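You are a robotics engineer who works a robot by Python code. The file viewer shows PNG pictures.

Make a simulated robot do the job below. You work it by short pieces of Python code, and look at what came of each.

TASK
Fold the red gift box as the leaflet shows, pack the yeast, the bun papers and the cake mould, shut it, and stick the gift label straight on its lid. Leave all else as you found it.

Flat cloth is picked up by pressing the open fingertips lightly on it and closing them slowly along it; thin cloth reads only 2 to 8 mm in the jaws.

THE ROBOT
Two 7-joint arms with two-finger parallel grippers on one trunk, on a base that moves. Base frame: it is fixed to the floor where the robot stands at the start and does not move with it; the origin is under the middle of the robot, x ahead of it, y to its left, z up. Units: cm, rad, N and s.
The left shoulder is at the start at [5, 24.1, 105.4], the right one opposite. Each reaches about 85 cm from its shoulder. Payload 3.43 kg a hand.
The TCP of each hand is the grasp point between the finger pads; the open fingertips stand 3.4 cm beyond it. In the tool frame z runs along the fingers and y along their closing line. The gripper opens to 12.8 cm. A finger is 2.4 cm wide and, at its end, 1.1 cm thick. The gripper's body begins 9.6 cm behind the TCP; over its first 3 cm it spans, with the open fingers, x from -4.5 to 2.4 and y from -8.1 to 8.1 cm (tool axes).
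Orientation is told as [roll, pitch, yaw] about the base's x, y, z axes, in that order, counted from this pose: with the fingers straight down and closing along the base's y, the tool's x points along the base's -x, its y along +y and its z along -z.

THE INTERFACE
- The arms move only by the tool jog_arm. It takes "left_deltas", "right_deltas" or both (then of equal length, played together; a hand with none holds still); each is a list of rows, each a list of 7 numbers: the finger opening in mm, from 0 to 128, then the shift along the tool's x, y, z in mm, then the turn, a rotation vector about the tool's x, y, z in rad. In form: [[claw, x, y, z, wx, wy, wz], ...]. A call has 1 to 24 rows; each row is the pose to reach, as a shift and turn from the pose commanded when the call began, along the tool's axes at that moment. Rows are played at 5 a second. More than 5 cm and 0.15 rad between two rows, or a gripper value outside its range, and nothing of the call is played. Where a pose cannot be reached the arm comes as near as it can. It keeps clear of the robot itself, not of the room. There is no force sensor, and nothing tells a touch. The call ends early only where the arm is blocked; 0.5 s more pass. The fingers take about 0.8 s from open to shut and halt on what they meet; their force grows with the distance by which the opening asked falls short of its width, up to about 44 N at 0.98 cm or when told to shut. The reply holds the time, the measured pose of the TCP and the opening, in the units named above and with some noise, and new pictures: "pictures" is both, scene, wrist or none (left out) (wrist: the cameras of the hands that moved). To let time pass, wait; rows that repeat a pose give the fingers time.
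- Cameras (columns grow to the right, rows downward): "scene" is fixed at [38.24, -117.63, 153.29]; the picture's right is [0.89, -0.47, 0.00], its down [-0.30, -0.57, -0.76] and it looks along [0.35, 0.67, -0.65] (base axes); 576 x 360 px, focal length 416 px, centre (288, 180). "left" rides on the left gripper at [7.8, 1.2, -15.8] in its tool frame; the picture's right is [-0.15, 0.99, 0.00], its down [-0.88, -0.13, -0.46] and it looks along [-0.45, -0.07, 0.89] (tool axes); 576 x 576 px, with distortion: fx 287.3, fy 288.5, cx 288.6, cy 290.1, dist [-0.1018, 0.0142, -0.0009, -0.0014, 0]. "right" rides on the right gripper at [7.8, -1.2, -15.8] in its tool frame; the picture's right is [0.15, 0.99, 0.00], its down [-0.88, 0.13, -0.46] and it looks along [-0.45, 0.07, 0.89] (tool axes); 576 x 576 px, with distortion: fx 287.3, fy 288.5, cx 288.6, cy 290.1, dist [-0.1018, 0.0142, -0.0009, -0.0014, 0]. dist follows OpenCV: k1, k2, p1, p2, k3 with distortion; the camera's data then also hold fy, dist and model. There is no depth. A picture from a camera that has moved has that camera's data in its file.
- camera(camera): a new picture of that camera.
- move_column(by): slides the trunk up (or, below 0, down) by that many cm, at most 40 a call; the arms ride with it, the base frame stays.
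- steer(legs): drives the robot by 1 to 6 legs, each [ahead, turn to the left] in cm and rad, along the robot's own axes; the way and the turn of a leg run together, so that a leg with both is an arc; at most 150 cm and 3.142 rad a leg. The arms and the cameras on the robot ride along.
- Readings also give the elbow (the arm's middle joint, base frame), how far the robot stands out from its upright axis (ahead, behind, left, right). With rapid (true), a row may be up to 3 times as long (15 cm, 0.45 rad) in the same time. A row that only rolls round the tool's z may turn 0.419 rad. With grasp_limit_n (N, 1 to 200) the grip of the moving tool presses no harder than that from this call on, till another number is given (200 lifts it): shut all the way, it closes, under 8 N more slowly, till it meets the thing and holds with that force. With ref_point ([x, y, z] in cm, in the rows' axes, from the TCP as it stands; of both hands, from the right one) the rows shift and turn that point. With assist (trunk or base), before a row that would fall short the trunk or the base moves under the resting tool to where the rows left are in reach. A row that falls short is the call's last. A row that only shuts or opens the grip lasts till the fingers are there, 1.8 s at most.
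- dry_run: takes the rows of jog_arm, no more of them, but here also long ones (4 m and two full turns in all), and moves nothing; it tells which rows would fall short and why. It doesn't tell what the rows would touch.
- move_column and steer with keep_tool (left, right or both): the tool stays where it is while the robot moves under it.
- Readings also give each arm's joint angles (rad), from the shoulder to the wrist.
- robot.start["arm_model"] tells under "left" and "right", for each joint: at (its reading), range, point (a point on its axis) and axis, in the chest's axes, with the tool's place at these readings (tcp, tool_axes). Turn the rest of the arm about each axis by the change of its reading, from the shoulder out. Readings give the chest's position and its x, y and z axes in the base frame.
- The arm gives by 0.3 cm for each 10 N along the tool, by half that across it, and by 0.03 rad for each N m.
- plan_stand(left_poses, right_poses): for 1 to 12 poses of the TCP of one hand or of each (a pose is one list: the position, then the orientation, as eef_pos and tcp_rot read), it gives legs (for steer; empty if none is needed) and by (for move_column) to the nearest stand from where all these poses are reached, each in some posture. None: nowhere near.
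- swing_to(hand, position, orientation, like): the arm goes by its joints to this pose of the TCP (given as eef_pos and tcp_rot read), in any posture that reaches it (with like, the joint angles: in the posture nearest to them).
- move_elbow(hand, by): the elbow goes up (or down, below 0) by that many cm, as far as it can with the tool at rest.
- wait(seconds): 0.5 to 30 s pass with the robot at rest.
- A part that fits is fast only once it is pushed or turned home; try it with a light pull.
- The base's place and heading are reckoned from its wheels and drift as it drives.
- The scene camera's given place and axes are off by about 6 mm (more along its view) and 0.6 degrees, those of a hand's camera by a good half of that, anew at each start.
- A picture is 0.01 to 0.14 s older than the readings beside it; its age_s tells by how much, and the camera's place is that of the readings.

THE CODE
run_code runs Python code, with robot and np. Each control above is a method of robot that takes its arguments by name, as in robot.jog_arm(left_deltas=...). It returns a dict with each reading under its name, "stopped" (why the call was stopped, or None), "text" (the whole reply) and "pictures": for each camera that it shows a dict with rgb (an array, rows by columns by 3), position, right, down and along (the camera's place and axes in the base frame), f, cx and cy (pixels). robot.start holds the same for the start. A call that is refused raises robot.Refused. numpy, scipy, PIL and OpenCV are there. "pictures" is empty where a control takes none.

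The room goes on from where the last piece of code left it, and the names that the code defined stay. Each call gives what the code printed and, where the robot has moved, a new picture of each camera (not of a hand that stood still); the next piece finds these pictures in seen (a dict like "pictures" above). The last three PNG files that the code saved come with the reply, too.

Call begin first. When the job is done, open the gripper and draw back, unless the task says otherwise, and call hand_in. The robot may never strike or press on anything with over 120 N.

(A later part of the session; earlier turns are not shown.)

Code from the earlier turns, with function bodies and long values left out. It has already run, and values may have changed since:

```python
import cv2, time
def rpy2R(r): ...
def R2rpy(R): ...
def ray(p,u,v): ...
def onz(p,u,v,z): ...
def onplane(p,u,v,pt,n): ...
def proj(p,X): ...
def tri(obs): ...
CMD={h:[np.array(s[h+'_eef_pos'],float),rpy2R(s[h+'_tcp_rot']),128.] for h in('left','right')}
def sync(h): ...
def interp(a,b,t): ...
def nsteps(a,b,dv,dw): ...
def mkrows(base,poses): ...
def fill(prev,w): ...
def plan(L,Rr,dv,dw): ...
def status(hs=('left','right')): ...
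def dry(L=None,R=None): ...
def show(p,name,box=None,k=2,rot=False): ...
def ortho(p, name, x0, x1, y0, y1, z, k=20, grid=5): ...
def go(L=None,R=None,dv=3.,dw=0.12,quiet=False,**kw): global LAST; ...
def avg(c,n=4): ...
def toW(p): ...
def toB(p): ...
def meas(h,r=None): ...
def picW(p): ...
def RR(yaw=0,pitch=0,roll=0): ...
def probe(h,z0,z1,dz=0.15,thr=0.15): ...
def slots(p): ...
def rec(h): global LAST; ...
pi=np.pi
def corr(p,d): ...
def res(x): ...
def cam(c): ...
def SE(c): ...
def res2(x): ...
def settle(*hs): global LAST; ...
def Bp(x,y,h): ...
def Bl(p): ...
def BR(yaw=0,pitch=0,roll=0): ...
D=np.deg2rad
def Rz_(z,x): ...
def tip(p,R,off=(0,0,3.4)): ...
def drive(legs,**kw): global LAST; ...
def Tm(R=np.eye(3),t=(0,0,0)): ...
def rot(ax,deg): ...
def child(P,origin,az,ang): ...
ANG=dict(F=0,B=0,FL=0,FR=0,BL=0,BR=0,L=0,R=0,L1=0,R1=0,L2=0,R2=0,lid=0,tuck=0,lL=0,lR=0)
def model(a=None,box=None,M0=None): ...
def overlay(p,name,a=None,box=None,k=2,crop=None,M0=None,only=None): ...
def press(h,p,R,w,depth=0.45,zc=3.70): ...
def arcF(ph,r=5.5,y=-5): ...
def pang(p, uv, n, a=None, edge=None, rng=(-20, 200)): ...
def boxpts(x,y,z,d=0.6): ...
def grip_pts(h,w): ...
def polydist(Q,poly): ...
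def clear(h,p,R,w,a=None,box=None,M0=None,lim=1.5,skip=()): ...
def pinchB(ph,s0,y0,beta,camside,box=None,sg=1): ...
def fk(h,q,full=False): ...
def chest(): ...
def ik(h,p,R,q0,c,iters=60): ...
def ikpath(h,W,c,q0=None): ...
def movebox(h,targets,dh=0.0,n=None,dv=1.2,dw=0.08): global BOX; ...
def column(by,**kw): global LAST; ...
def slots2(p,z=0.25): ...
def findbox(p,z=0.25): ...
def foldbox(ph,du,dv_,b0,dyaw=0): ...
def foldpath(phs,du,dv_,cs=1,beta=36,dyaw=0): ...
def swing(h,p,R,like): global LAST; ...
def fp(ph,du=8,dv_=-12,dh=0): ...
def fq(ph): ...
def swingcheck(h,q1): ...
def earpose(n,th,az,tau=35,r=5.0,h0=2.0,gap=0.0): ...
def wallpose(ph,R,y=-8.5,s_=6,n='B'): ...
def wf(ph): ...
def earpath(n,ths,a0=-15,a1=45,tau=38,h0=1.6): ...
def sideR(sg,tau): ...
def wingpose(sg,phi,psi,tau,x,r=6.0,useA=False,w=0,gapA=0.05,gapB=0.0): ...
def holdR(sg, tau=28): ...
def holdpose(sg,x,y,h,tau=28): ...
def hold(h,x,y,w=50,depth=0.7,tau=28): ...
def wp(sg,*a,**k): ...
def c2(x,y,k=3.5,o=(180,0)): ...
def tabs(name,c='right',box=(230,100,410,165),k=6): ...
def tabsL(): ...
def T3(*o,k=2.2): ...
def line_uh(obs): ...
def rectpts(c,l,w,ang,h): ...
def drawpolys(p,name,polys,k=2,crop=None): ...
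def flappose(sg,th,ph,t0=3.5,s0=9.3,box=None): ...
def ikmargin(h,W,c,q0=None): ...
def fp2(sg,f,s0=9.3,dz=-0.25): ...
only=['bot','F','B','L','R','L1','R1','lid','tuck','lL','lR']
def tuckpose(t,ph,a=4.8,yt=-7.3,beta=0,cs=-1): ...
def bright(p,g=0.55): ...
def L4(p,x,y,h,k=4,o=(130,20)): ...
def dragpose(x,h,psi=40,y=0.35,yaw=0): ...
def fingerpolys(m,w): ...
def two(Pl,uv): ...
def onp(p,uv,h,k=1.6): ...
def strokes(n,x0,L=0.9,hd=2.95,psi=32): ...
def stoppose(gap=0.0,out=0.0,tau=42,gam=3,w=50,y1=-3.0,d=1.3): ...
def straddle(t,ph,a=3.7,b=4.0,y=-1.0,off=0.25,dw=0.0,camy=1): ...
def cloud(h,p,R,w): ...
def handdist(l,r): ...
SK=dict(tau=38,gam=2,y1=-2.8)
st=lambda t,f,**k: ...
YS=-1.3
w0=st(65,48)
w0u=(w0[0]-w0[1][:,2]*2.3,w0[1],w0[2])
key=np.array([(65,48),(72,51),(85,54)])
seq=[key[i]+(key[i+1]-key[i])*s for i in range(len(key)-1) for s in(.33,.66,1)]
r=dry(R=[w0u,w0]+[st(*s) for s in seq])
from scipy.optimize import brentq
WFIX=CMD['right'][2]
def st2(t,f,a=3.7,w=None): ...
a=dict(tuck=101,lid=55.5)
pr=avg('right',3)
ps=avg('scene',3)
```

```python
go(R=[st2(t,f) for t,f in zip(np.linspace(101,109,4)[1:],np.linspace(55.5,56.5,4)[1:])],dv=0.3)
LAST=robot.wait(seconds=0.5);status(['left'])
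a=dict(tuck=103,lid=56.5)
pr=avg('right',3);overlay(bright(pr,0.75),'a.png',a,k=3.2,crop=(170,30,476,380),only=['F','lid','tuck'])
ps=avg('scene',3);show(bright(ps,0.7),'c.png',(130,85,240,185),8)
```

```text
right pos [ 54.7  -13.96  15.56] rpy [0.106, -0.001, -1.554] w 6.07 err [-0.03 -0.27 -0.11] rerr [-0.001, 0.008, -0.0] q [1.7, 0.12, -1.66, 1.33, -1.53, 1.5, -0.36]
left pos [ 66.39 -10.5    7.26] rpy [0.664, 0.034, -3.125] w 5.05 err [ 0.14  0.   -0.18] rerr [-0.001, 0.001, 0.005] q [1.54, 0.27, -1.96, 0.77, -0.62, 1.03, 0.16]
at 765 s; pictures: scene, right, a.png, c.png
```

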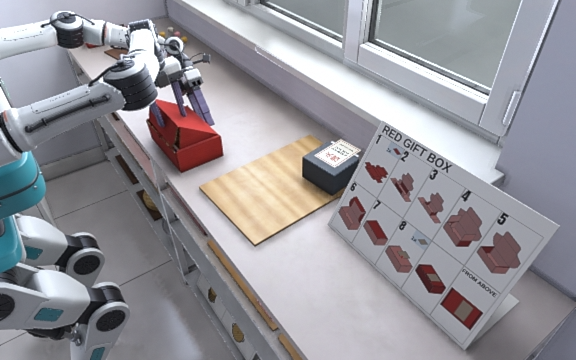

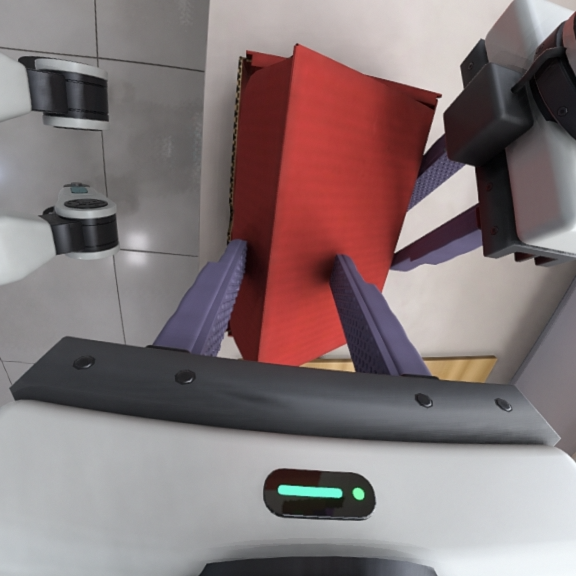

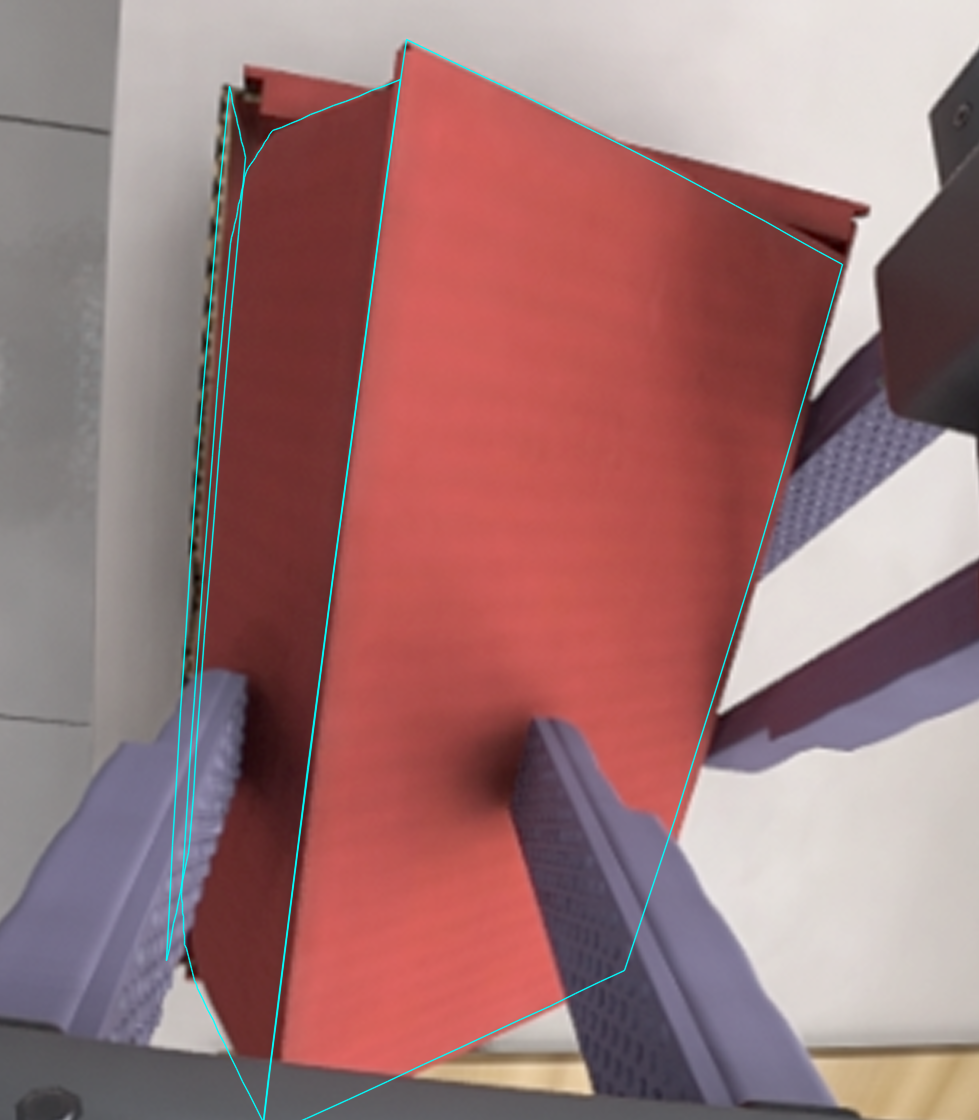

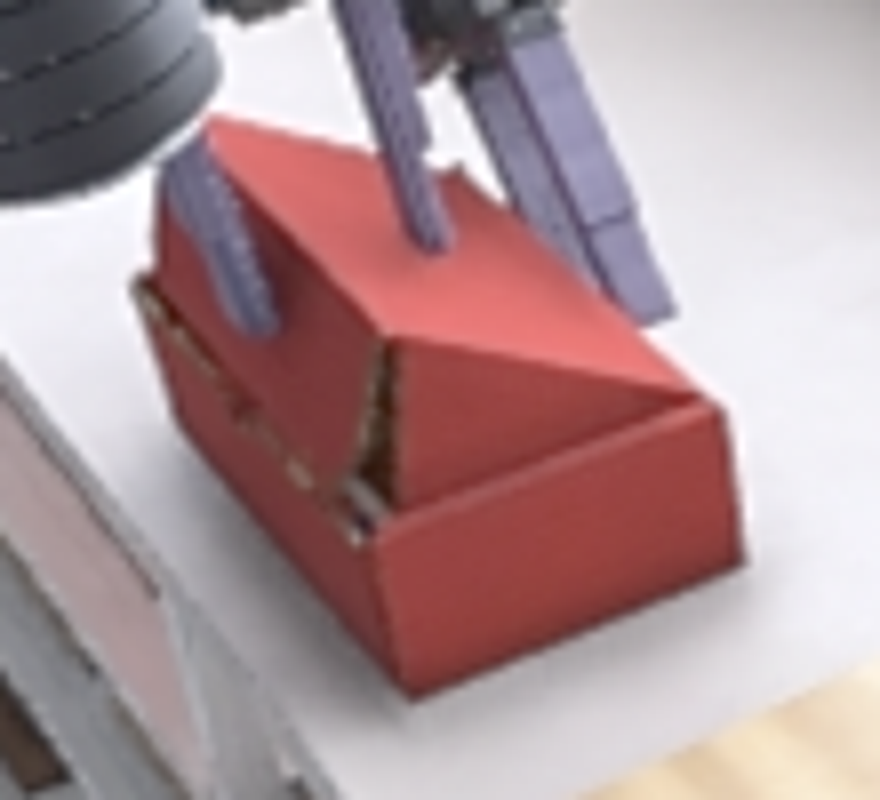

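```python
go(R=[st2(111,57)]+[st2(111,f) for f in np.linspace(57,64,6)[1:]],dv=0.35)
LAST=robot.wait(seconds=0.5);status(['left'])
a=dict(tuck=105,lid=64)
pr=avg('right',3);overlay(bright(pr,0.75),'a.png',a,k=3.2,crop=(170,30,476,380),only=['F','lid'])
ps=avg('scene',3);show(bright(ps,0.7),'c.png',(130,85,240,185),8)
```

```text
right pos [ 53.91 -13.88  14.05] rpy [0.228, -0.006, -1.548] w 6.04 err [-0.04 -0.18 -0.16] rerr [-0.006, 0.009, 0.006] q [1.71, 0.15, -1.72, 1.5, -1.65, 1.41, -0.21]
left pos [ 66.39 -10.5    7.26] rpy [0.664, 0.034, -3.125] w 5.05 err [ 0.14  0.   -0.18] rerr [-0.001, 0.001, 0.005] q [1.53, 0.26, -1.96, 0.76, -0.62, 1.02, 0.16]
at 767 s; pictures: scene, right, a.png, c.png
```

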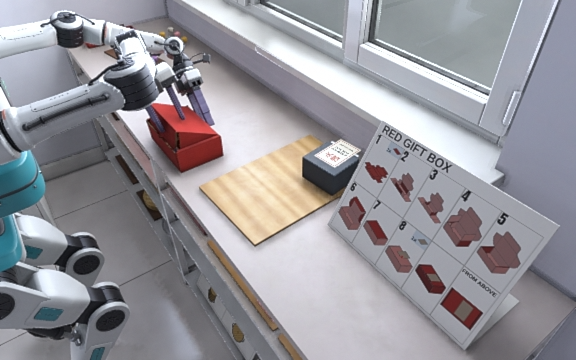

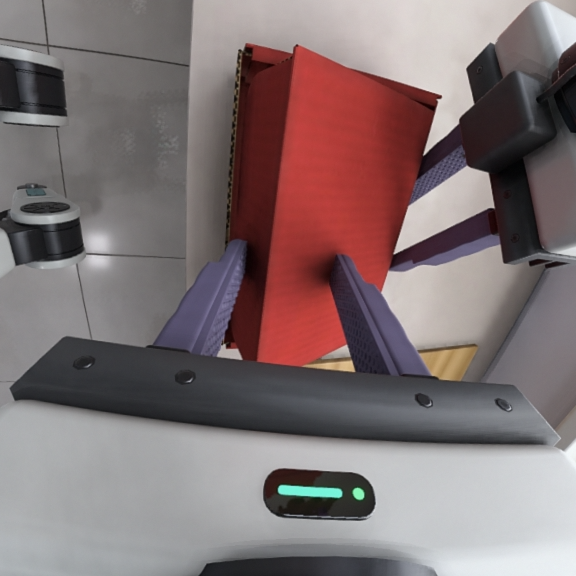

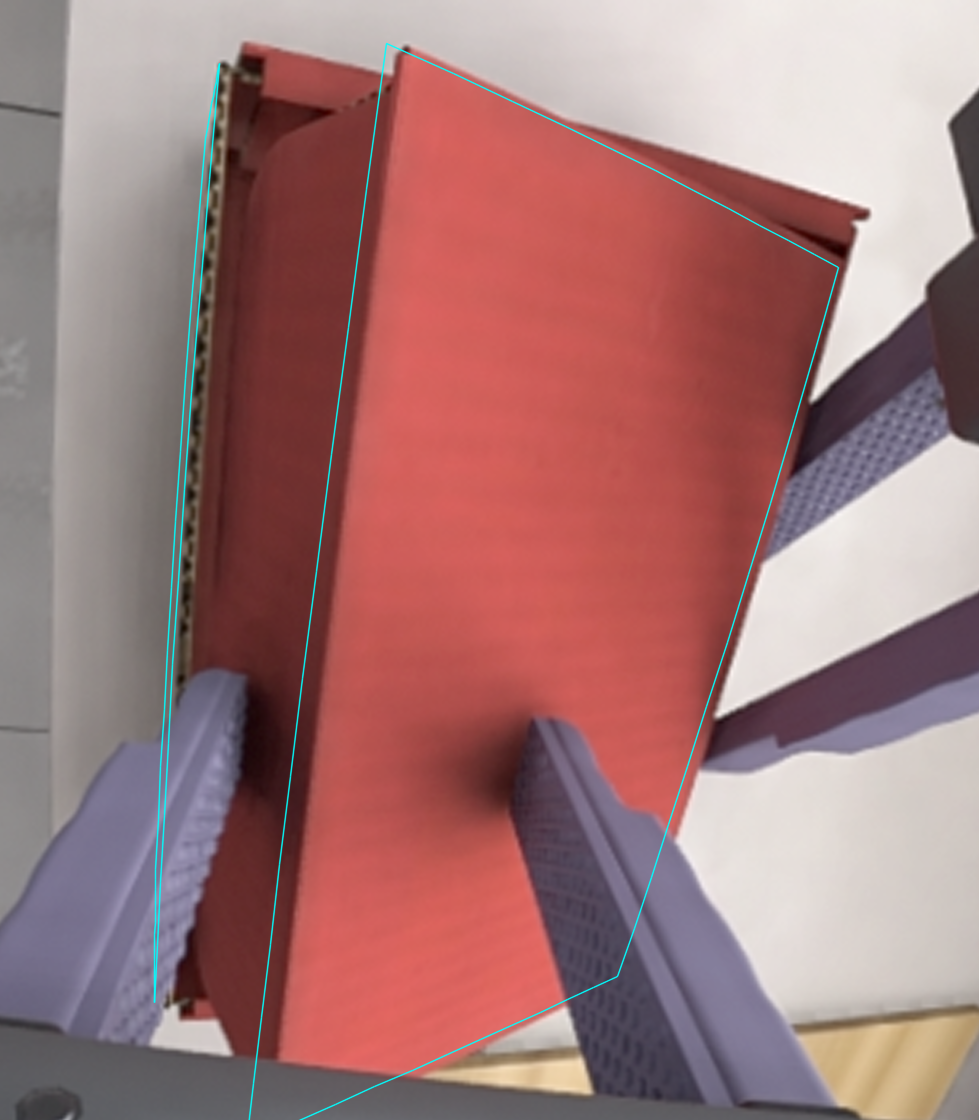

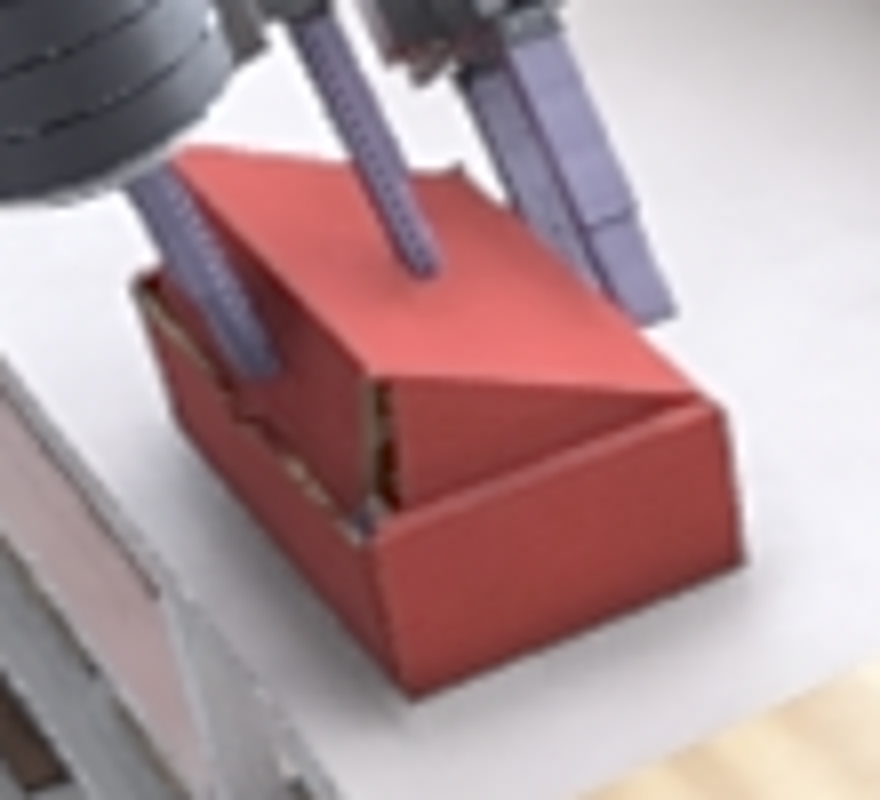

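```python
go(R=[st2(t,f) for t,f in zip(np.linspace(111,108,5)[1:],np.linspace(64,69,5)[1:])],dv=0.4)
p,R,w=CMD['right'];c=R[:,1]*np.sign(R[0,1]);PF=p+3.4*R[:,2]+c*w/20
print('far tip',Bl(PF).round(2))
def farpose(PF,tilt,w):
    ex=Bp(1,0,0)-Bp(0,0,0);ey=Bp(0,1,0)-Bp(0,0,0);t=D(tilt)
    z=np.sin(t)*ex-np.cos(t)*np.array([0,0,1.]);c=np.cos(t)*ex+np.sin(t)*np.array([0,0,1.])
    return PF-3.4*z-c*w/20,Rz_(z,ey),w
tilt0=np.rad2deg(np.arcsin(R[0,2]));print(tilt0)
go(R=[farpose(PF,13,w),farpose(PF,11,w+8),farpose(PF,9,w+16),farpose(PF,8,w+24)],dv=0.6)
LAST=robot.wait(seconds=0.7);status()
a=dict(tuck=100,lid=69)
pr=avg('right',3);overlay(bright(pr,0.75),'a.png',a,k=3.2,crop=(170,30,476,380),only=['F','lid'])
ps=avg('scene',3);show(bright(ps,0.7),'c.png',(130,85,240,185),8)
```

```text
right pos [ 53.4  -13.97  13.11] rpy [0.335, 0.001, -1.55] w 6.03 err [ 0.21 -0.26 -0.14] rerr [0.001, 0.001, 0.004] q [1.72, 0.17, -1.76, 1.63, -1.78, 1.36, -0.08]
far tip [-0.75 -1.3  11.03]
19.220658783651654
right pos [ 52.6  -13.94  13.57] rpy [0.142, -0.001, -1.552] w 8.48 err [ 0.09 -0.22 -0.24] rerr [-0.001, -0.002, 0.002] q [1.69, 0.15, -1.7, 1.48, -1.58, 1.44, -0.24]
left pos [ 66.35 -10.52   7.22] rpy [0.665, 0.036, -3.128] w 5.05 err [ 0.1  -0.02 -0.22] rerr [-0.002, -0.001, 0.002] q [1.53, 0.26, -1.96, 0.77, -0.62, 1.02, 0.16]
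right pos [ 52.59 -13.94  13.56] rpy [0.146, 0.0, -1.553] w 8.48 err [ 0.08 -0.21 -0.25] rerr [0.0, -0.006, 0.001] q [1.69, 0.15, -1.7, 1.48, -1.58, 1.44, -0.24]
at 770 s; pictures: scene, right, a.png, c.png
```

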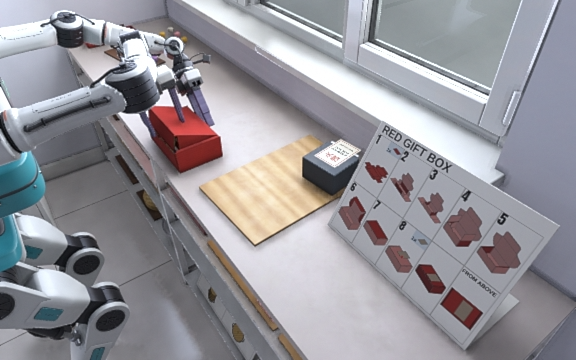

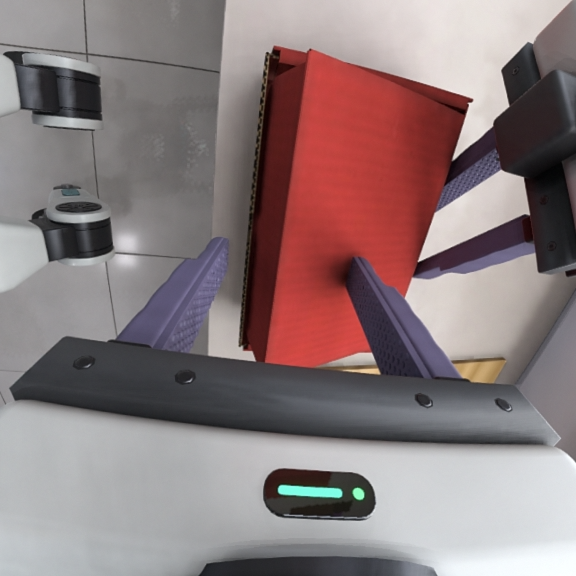

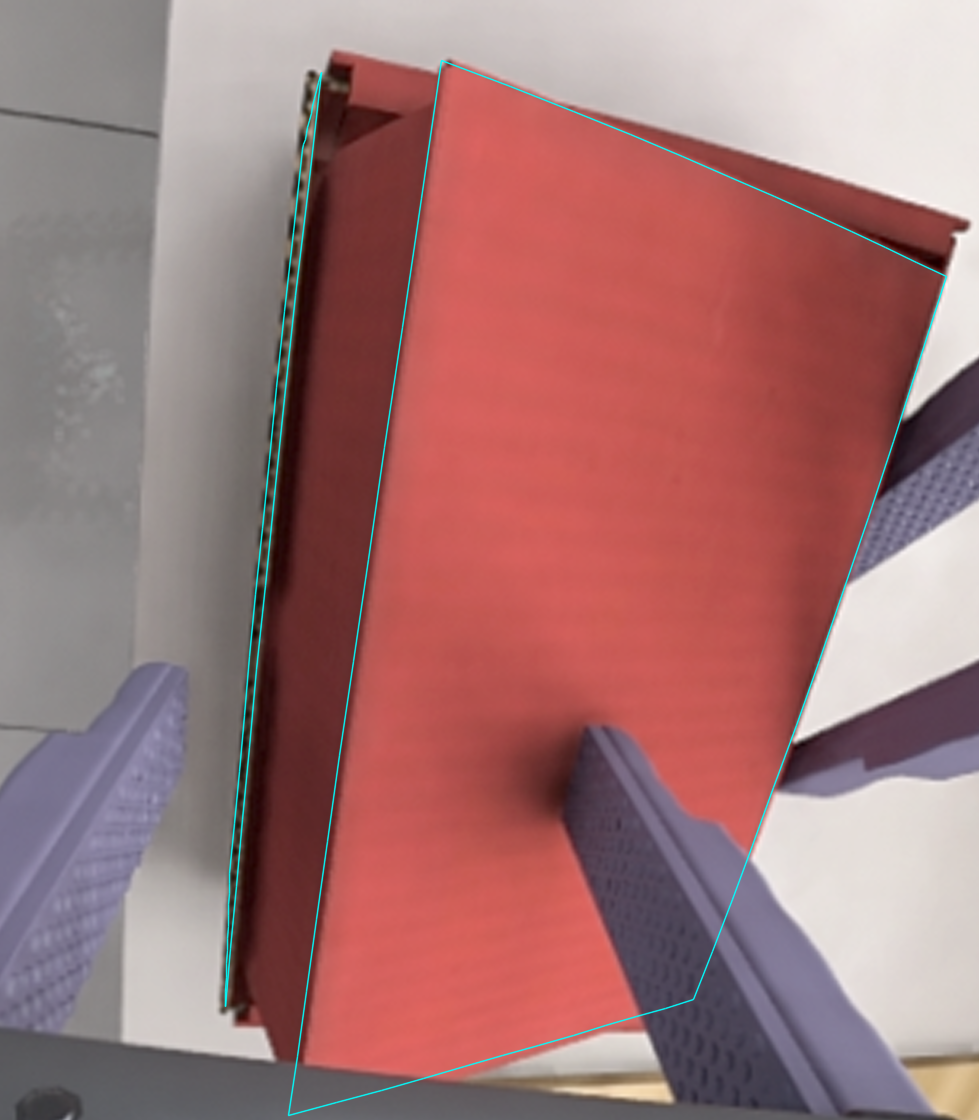

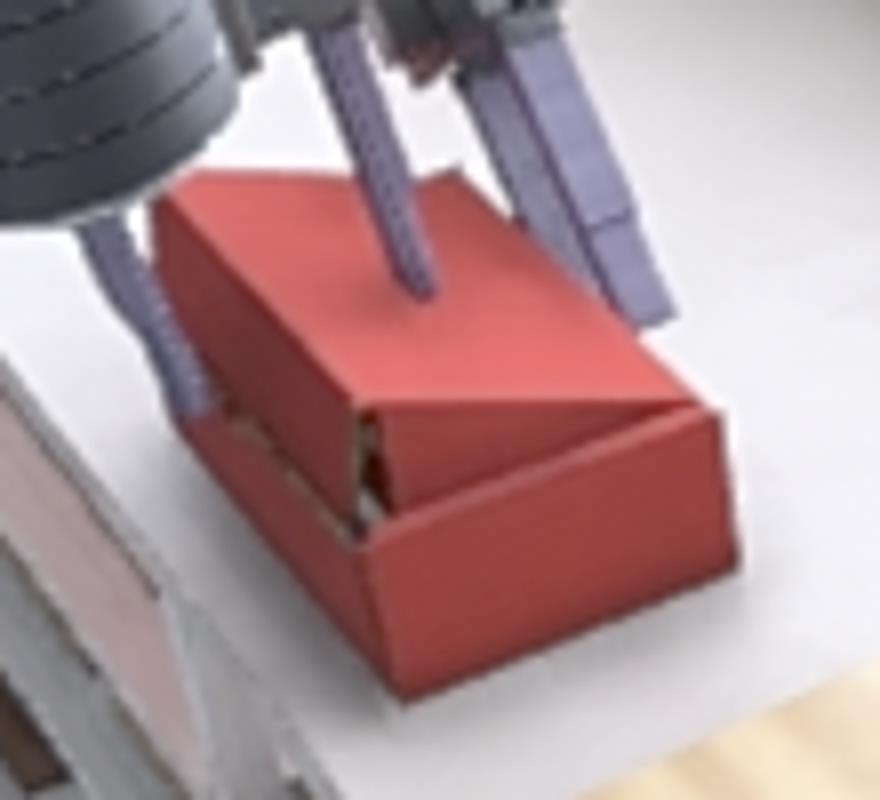

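```python
w=CMD['right'][2]
Hn=np.array([7.3,7.8]);v0=Bl(PF)[[0,2]]-Hn;r0=np.linalg.norm(v0);a0=np.arctan2(v0[1],-v0[0])
arc=lambda d:Bp(Hn[0]-r0*np.cos(a0-D(d)),YS,Hn[1]+r0*np.sin(a0-D(d)))
go(R=[farpose(arc(d),8,w) for d in np.linspace(0,16,8)[1:]],dv=0.5)
for d in (17.5,19,20,21,22,23):
    x=farpose(arc(d),8,w);go(R=[x],quiet=True);e=meas('right')[0]-x[0];print(d,arc(d)[2].round(2),e.round(2))
    if e[2]>0.22: break
a=dict(tuck=90,lid=90)
pr=avg('right',3);overlay(bright(pr,0.75),'a.png',a,k=3.2,crop=(170,10,496,380),only=['F','lid'])
ps=avg('scene',3);show(bright(ps,0.7),'c.png',(130,85,240,185),8)
```

```text
right pos [ 51.93 -14.03  11.51] rpy [0.146, 0.0, -1.553] w 8.43 err [-0.   -0.3   0.04] rerr [0.0, -0.006, 0.001] q [1.66, 0.15, -1.73, 1.5, -1.62, 1.4, -0.22]
17.5 8.46 [ 0.28 -0.18 -0.03]
19 8.24 [ 0.11 -0.25 -0.03]
20 8.08 [ 0.14 -0.19 -0.14]
21 7.93 [ 0.22 -0.24 -0.19]
22 7.78 [ 0.25 -0.21 -0.2 ]
23 7.63 [ 0.13 -0.18 -0.09]
at 775 s; pictures: scene, right, a.png, c.png
```

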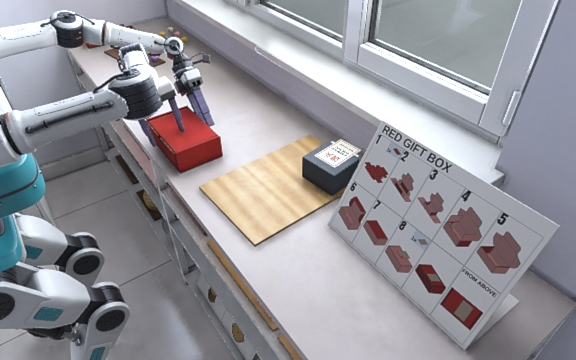

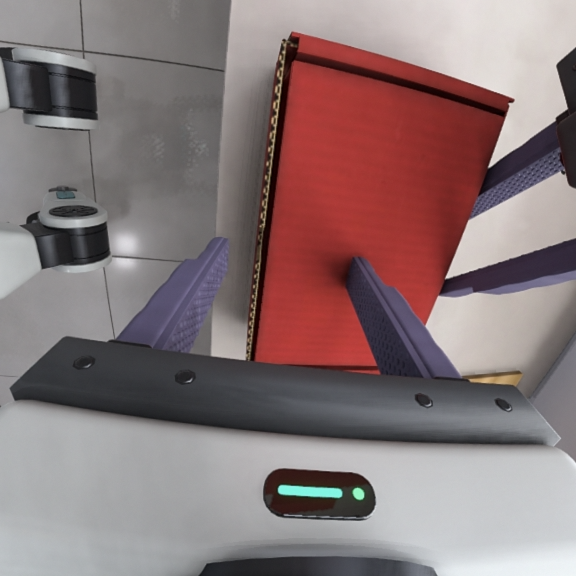

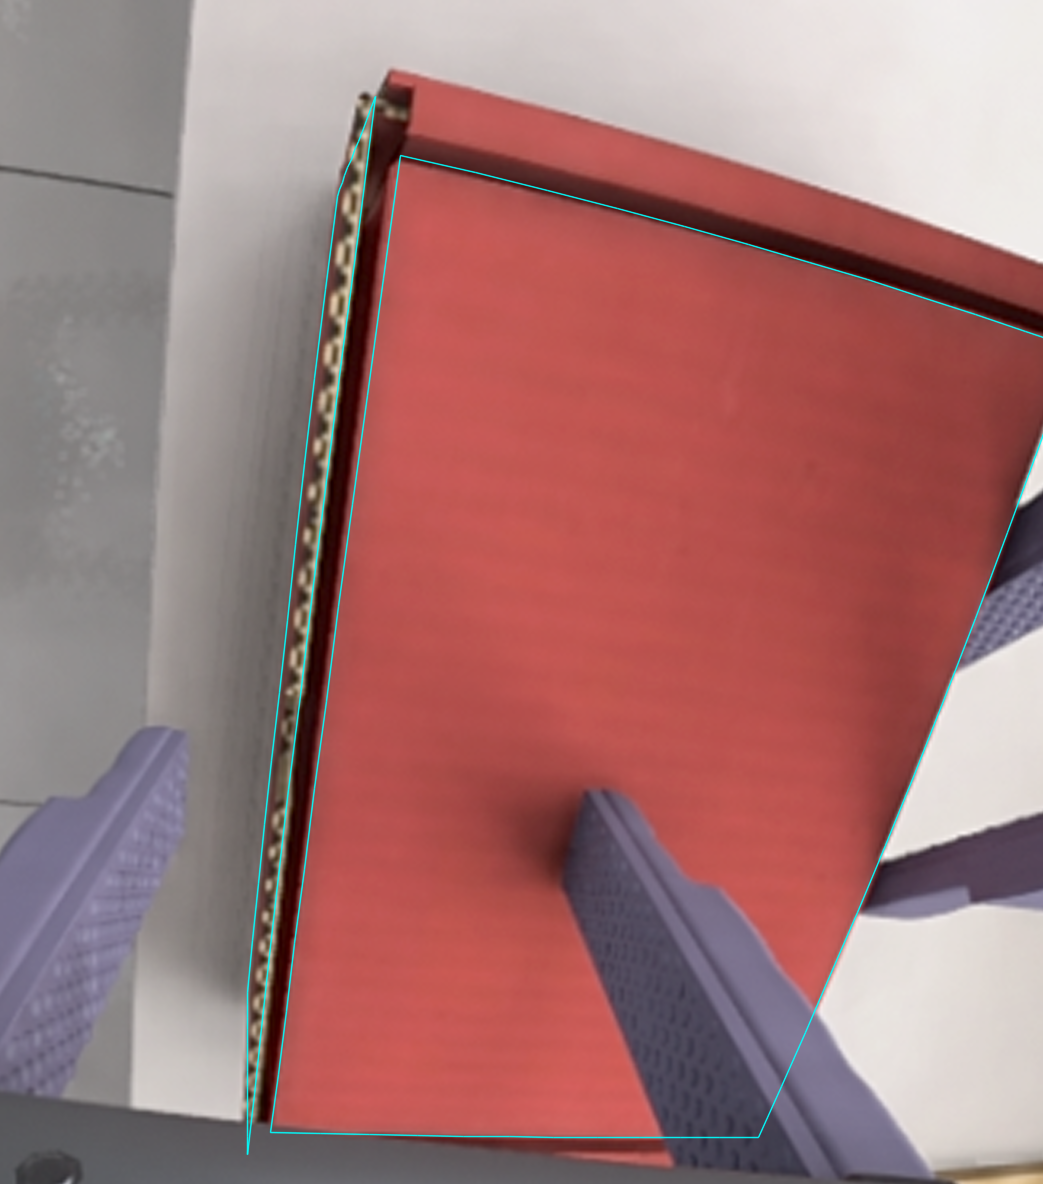

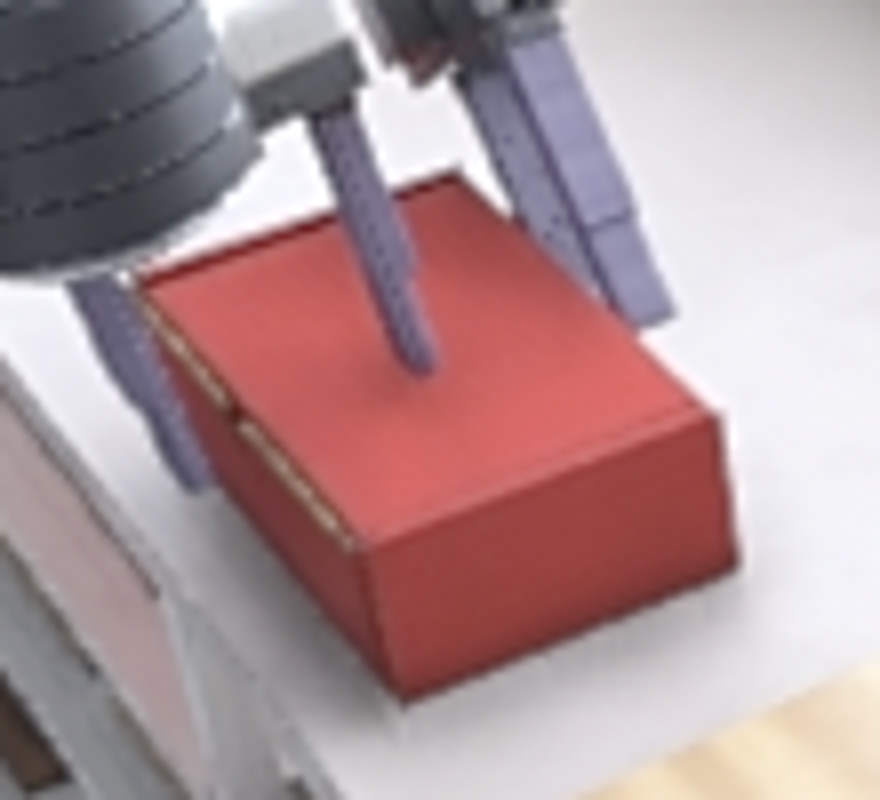

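```python
PF2=arc(22.5)
go(R=[farpose(PF2,8,x) for x in(78,72,66,62,58.5)],dv=0.6)
LAST=robot.wait(seconds=0.8);status()
pr=avg('right',3);overlay(bright(pr,0.75),'a.png',a,k=3.2,crop=(170,10,496,380),only=[])
go(R=[farpose(PF2,8,x) for x in(66,74)],dv=0.6,quiet=True);LAST=robot.wait(seconds=0.5)
go(R=[farpose(PF2+[0,0,1.0],8,74),farpose(PF2+[0,0,4.0],8,74)],dv=0.4)
LAST=robot.wait(seconds=1.0)
pr=avg('right',3);overlay(bright(pr,0.75),'b.png',a,k=3.2,crop=(170,10,496,380),only=['F','lid'])
ps=avg('scene',3);show(bright(ps,0.7),'c.png',(130,85,240,185),8)
```

```text
right pos [ 53.13 -13.85  10.6 ] rpy [0.143, -0.001, -1.551] w 5.82 err [-0.03 -0.14 -0.07] rerr [-0.001, -0.003, 0.003] q [1.64, 0.14, -1.74, 1.45, -1.62, 1.39, -0.25]
left pos [ 66.34 -10.51   7.24] rpy [0.662, 0.035, -3.127] w 5.05 err [ 0.09 -0.01 -0.2 ] rerr [0.001, -0.0, 0.003] q [1.53, 0.26, -1.96, 0.76, -0.62, 1.02, 0.16]
right pos [ 53.14 -13.87  10.6 ] rpy [0.141, -0.001, -1.551] w 5.83 err [-0.01 -0.16 -0.07] rerr [-0.001, -0.001, 0.003] q [1.64, 0.14, -1.74, 1.45, -1.62, 1.39, -0.25]
right pos [ 52.42 -14.01  14.24] rpy [0.141, -0.001, -1.553] w 7.44 err [ 0.03 -0.28 -0.32] rerr [-0.001, -0.001, 0.001] q [1.7, 0.15, -1.69, 1.48, -1.58, 1.45, -0.24]
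at 782 s; pictures: scene, right, a.png, b.png, c.png
```

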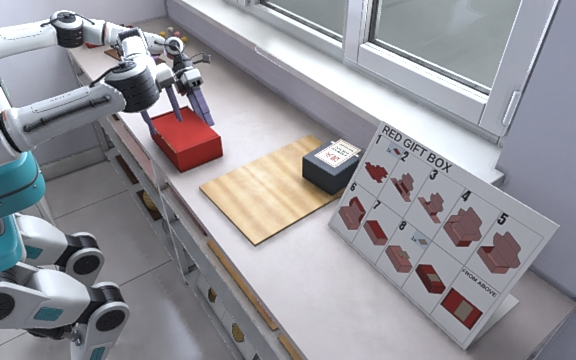

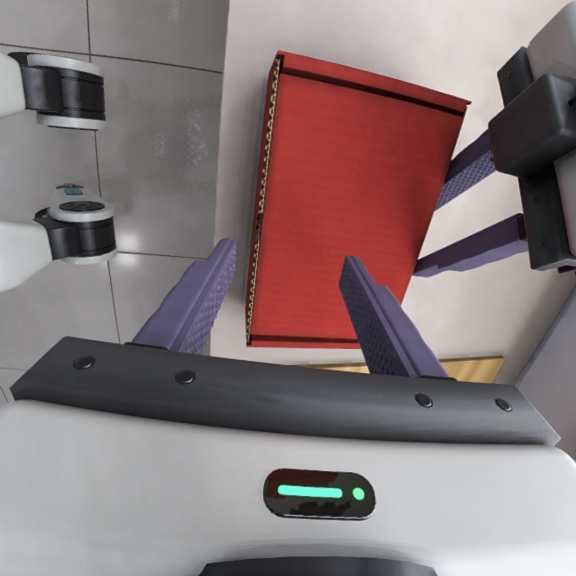

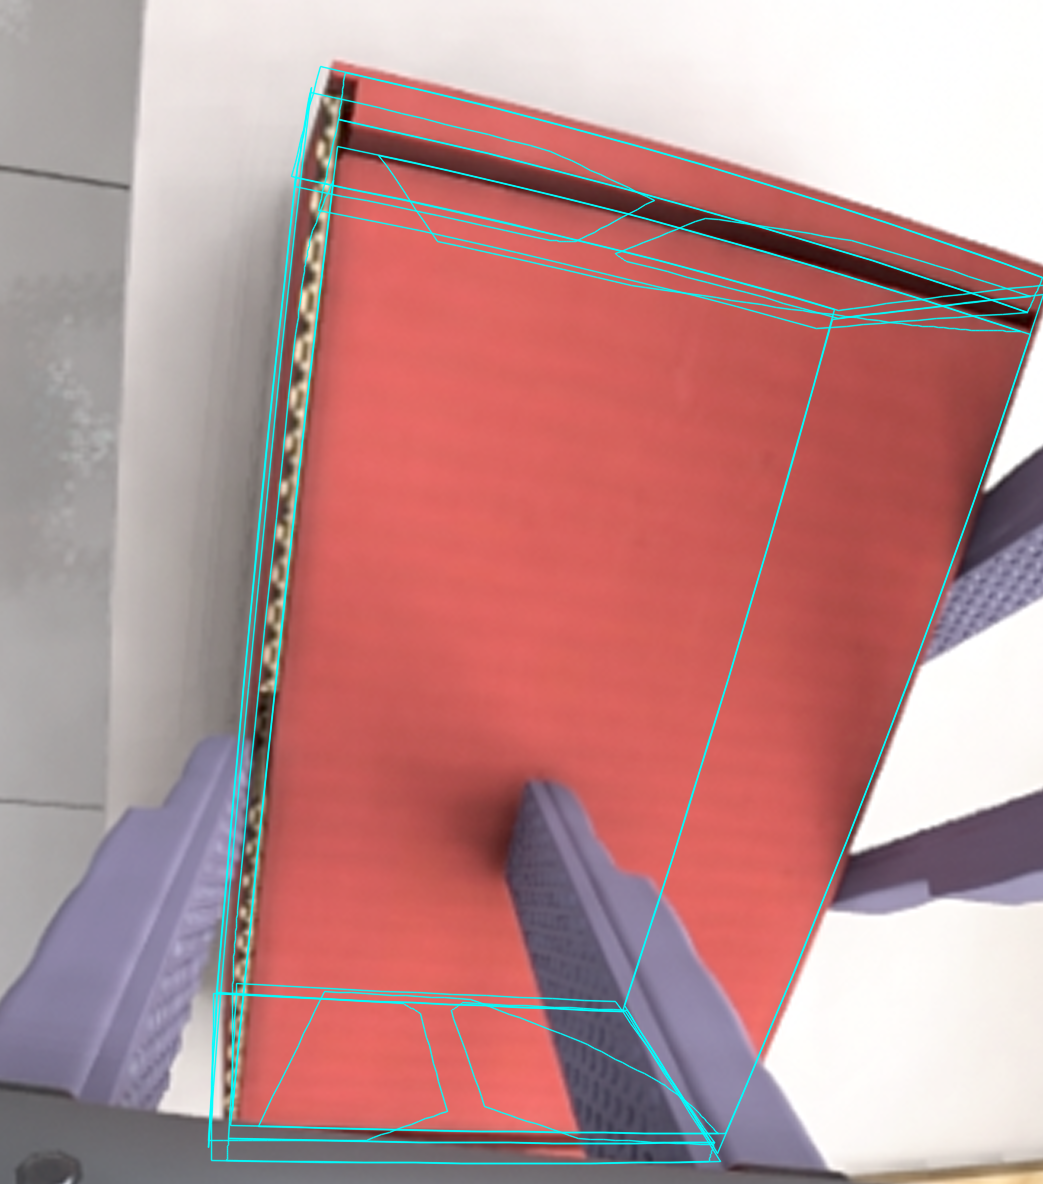

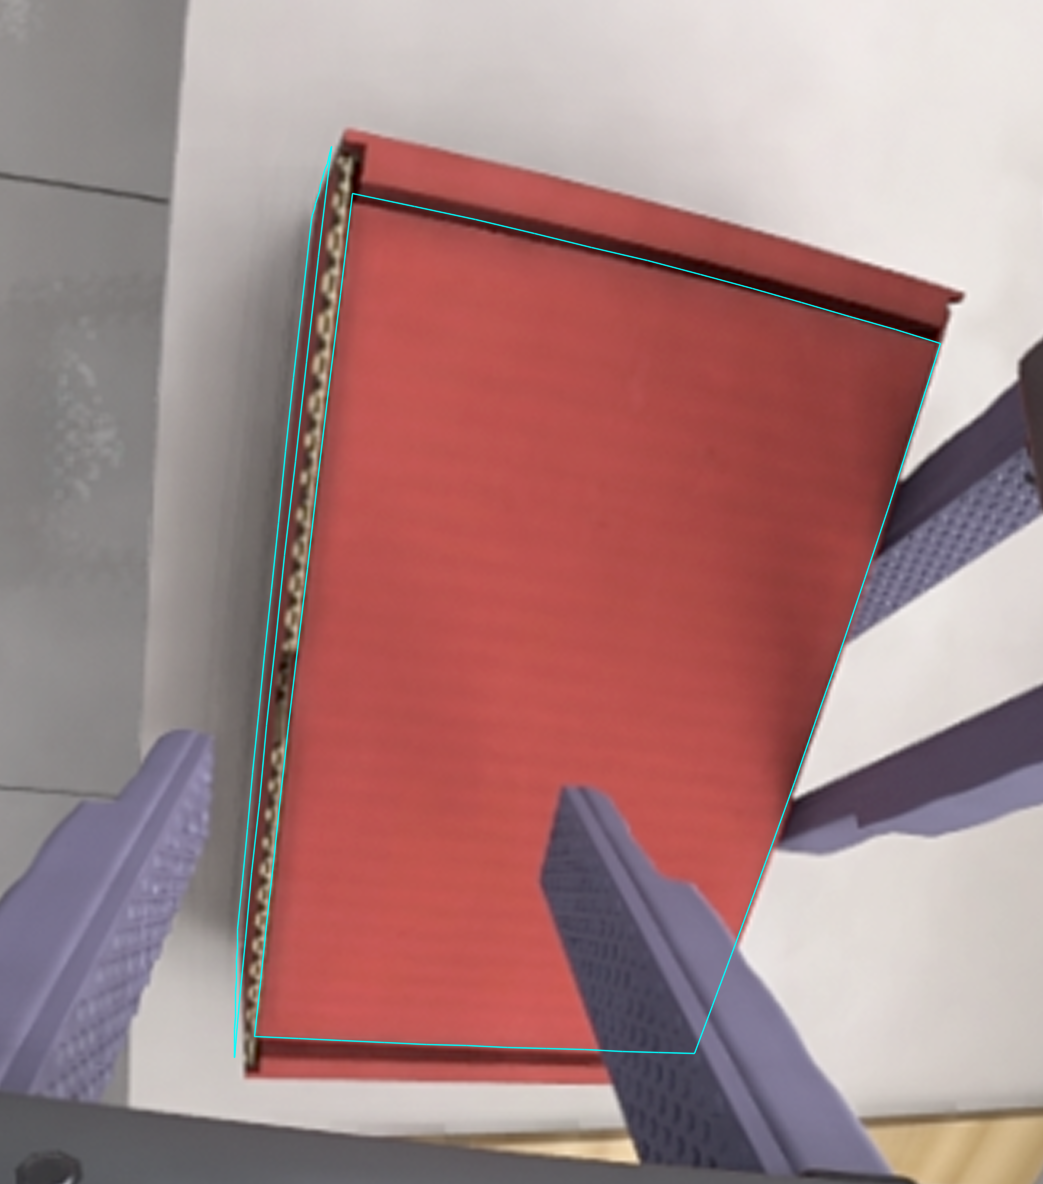

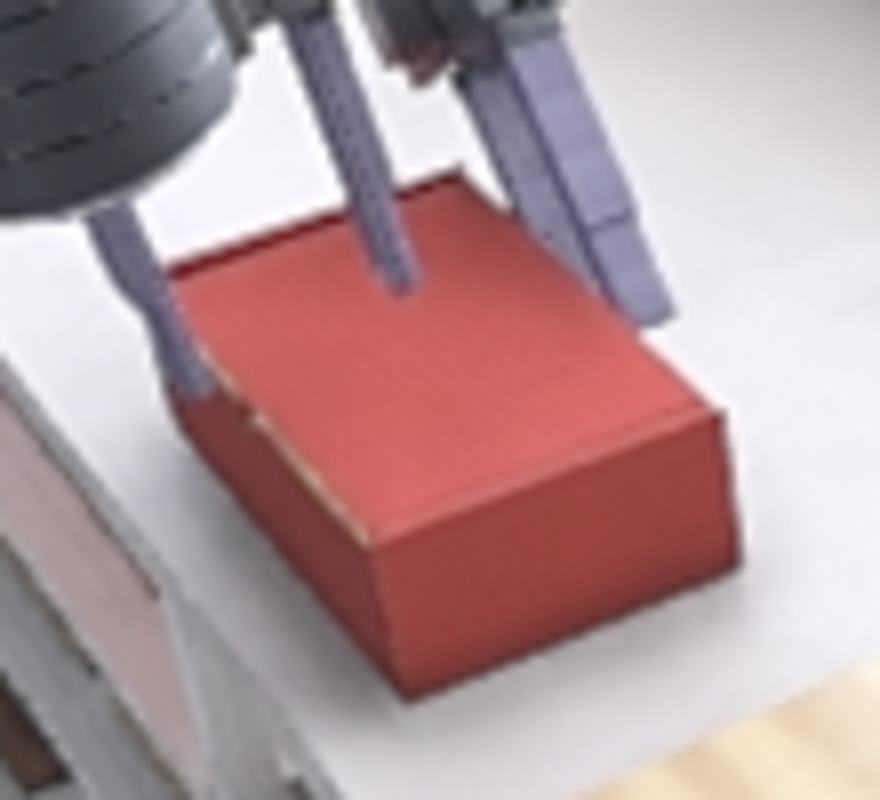

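```python
ANG.update(lid=91,tuck=89,F=90,B=90.5,lL=90,lR=90);BOX=[57.98,-12.3,0.019]
go(L=[stoppose(1.5,0,**SK),stoppose(2.5,8,**SK)],R=[(CMD['right'][0]+[0,-3,5],)],dv=1.5)
go(L=[([58,14,22],RR(2.3,0.3)),([48,16,22],RR(pi/2,0.2))],R=[([55,-30,22],BR(-pi/2),100)])
drive([[12,0]])
status()
ps=avg('scene',4);show(ps,'a.png',(380,230,520,350),7)
```

```text
left pos [68.9  -5.23 13.83] rpy [0.669, 0.039, -3.12] w 5.05 err [ 0.1   0.24 -0.  ] rerr [-0.006, -0.004, 0.002] q [1.6, 0.29, -1.92, 0.61, -0.61, 1.23, 0.11]
right pos [ 52.55 -16.71  19.43] rpy [0.141, -0.001, -1.551] w 7.44 err [ 0.16  0.01 -0.13] rerr [-0.001, -0.001, 0.003] q [1.78, 0.24, -1.63, 1.53, -1.51, 1.53, -0.28]
left pos [48.11 16.   21.61] rpy [-0.003, 0.206, 1.571] w 5.05 err [ 0.11 -0.   -0.39] rerr [-0.006, -0.003, 0.001] q [2.16, 1.1, -2.06, 1.74, -1.14, 1.47, -1.03]
right pos [ 55.3  -30.21  21.84] rpy [0.004, -0.001, -1.549] w 9.99 err [ 0.3  -0.21 -0.16] rerr [-0.001, -0.004, 0.003] q [1.8, 0.52, -1.61, 1.48, -1.38, 1.66, -0.62]
None [17.96, -13.94, 0.144] [ 16.08 -16.07]
left pos [60.18 15.98 21.74] rpy [-0.004, 0.206, 1.568] w 5.05 err [0. 0. 0.] rerr [0.0, 0.0, 0.0] q [2.16, 1.1, -2.06, 1.73, -1.14, 1.47, -1.02]
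right pos [ 67.24 -29.97  21.73] rpy [0.0, 0.0, -1.552] w 9.99 err [0. 0. 0.] rerr [0.0, 0.0, 0.0] q [1.8, 0.52, -1.61, 1.47, -1.38, 1.66, -0.62]
at 791 s; pictures: scene, right, left, a.png
```

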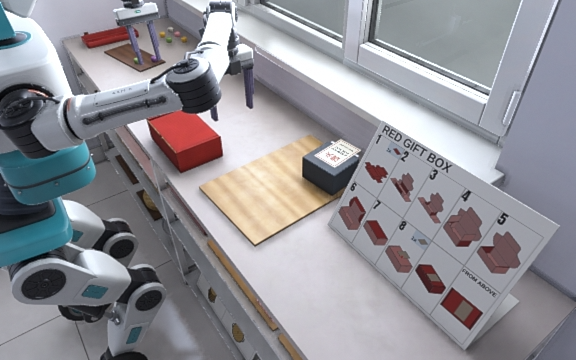

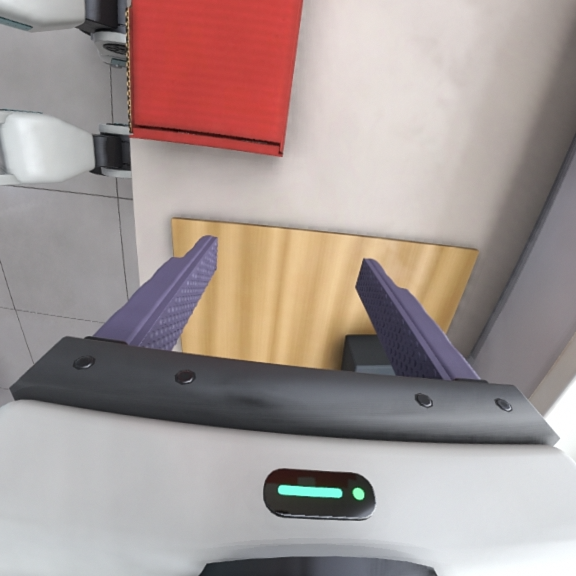

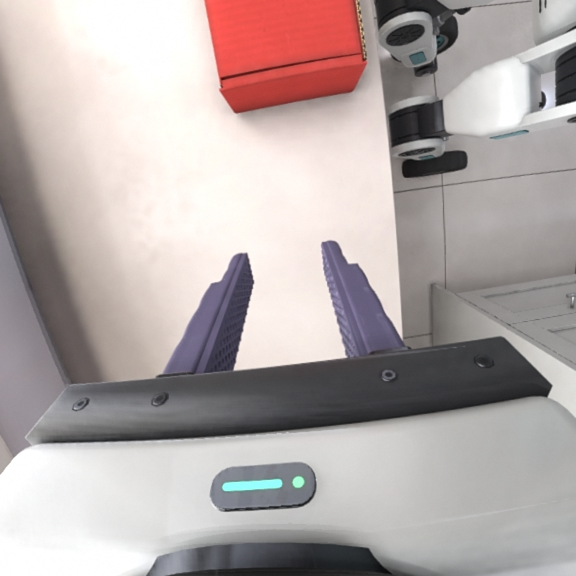

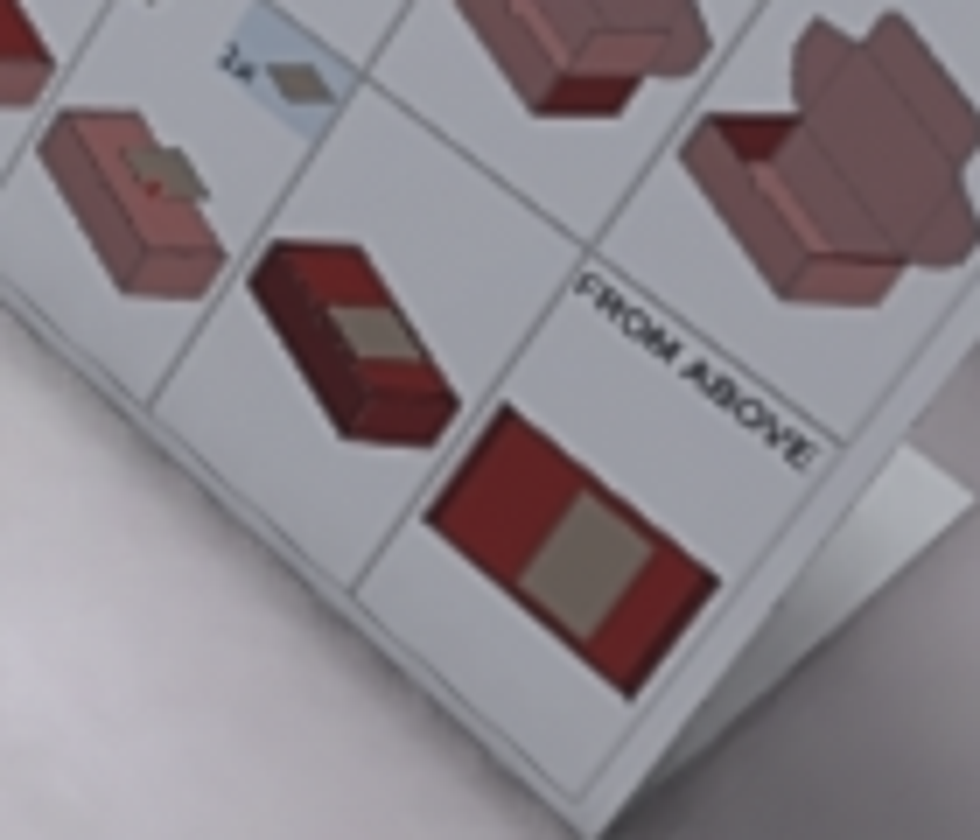

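```python
Hm=cv2.getPerspectiveTransform(np.float32([(505,402),(722,580),(632,700),(425,517)]),np.float32([(7.4,11.4),(7.4,-11.4),(-7.4,-11.4),(-7.4,11.4)]))
q=cv2.perspectiveTransform(np.float32([[(582,487),(653,548),(587,640),(517,580)]]),Hm)[0];print(q.round(1),q.mean(0))
z=np.array([0.62,-0.5,-0.6]);Rv=Rz_(z,[0,0,-1])
z2=np.array([0.75,-0.55,-0.35]);Rv2=Rz_(z2,[0.55,0.75,0])
for nm,(p,R) in dict(a=([84,-38,13],Rv),b=([86,-36,13],Rv2)).items():
    p=np.array(p,float);C=p+R@np.array([7.8,-1.2,-15.8]);print(nm,'cam',C.round(1),'wrist',(p-23.4*R[:,2]).round(1),clear('right',p,R,100,lim=4))
    r=dry(R=[(p,R)])
```

```text
[[ 5.7  1.9]
 [ 5.5 -5.7]
 [-5.8 -5.8]
 [-6.   1.8]] [-0.15 -1.94]
a cam [ 69.8 -28.1  16.3] wrist [ 69.5 -26.3  27.1] {}
every row is in reach
b cam [ 78.3 -20.7  17.4] wrist [ 68.3 -23.   21.2] {}
every row is in reach
at 791 s; pictures: scene
```

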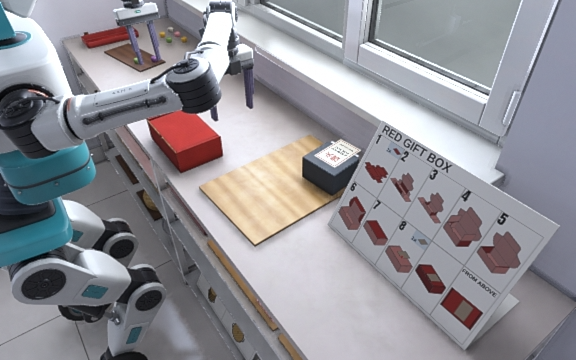

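```python
WR=[([78,-34,19],interp(CMD['right'],[CMD['right'][0],Rv2,0],0.6)[1],110),([86,-36,14],Rv2,110)]
r=dry(R=WR)
assert 'every row' in r['text']
go(R=WR);settle('right')
pr=avg('right',4);VD=[pr]
uv=proj(pr,np.array([[88.3,-51.4,8.6]]))[0];print(uv)
show(pr,'a.png',(int(uv[0])-90,int(uv[1])-90,int(uv[0])+90,int(uv[1])+90),6)
```

```text
every row is in reach
right pos [ 85.76 -35.95  13.98] rpy [1.215, 0.002, -2.201] w 10.98 err [-0.24  0.05 -0.02] rerr [-0.001, -0.005, 0.003] q [1.56, 0.23, -2.04, 1.26, -2.64, 1.48, 0.45]
[263.56 321.22]
at 795 s; pictures: scene, right, a.png
```

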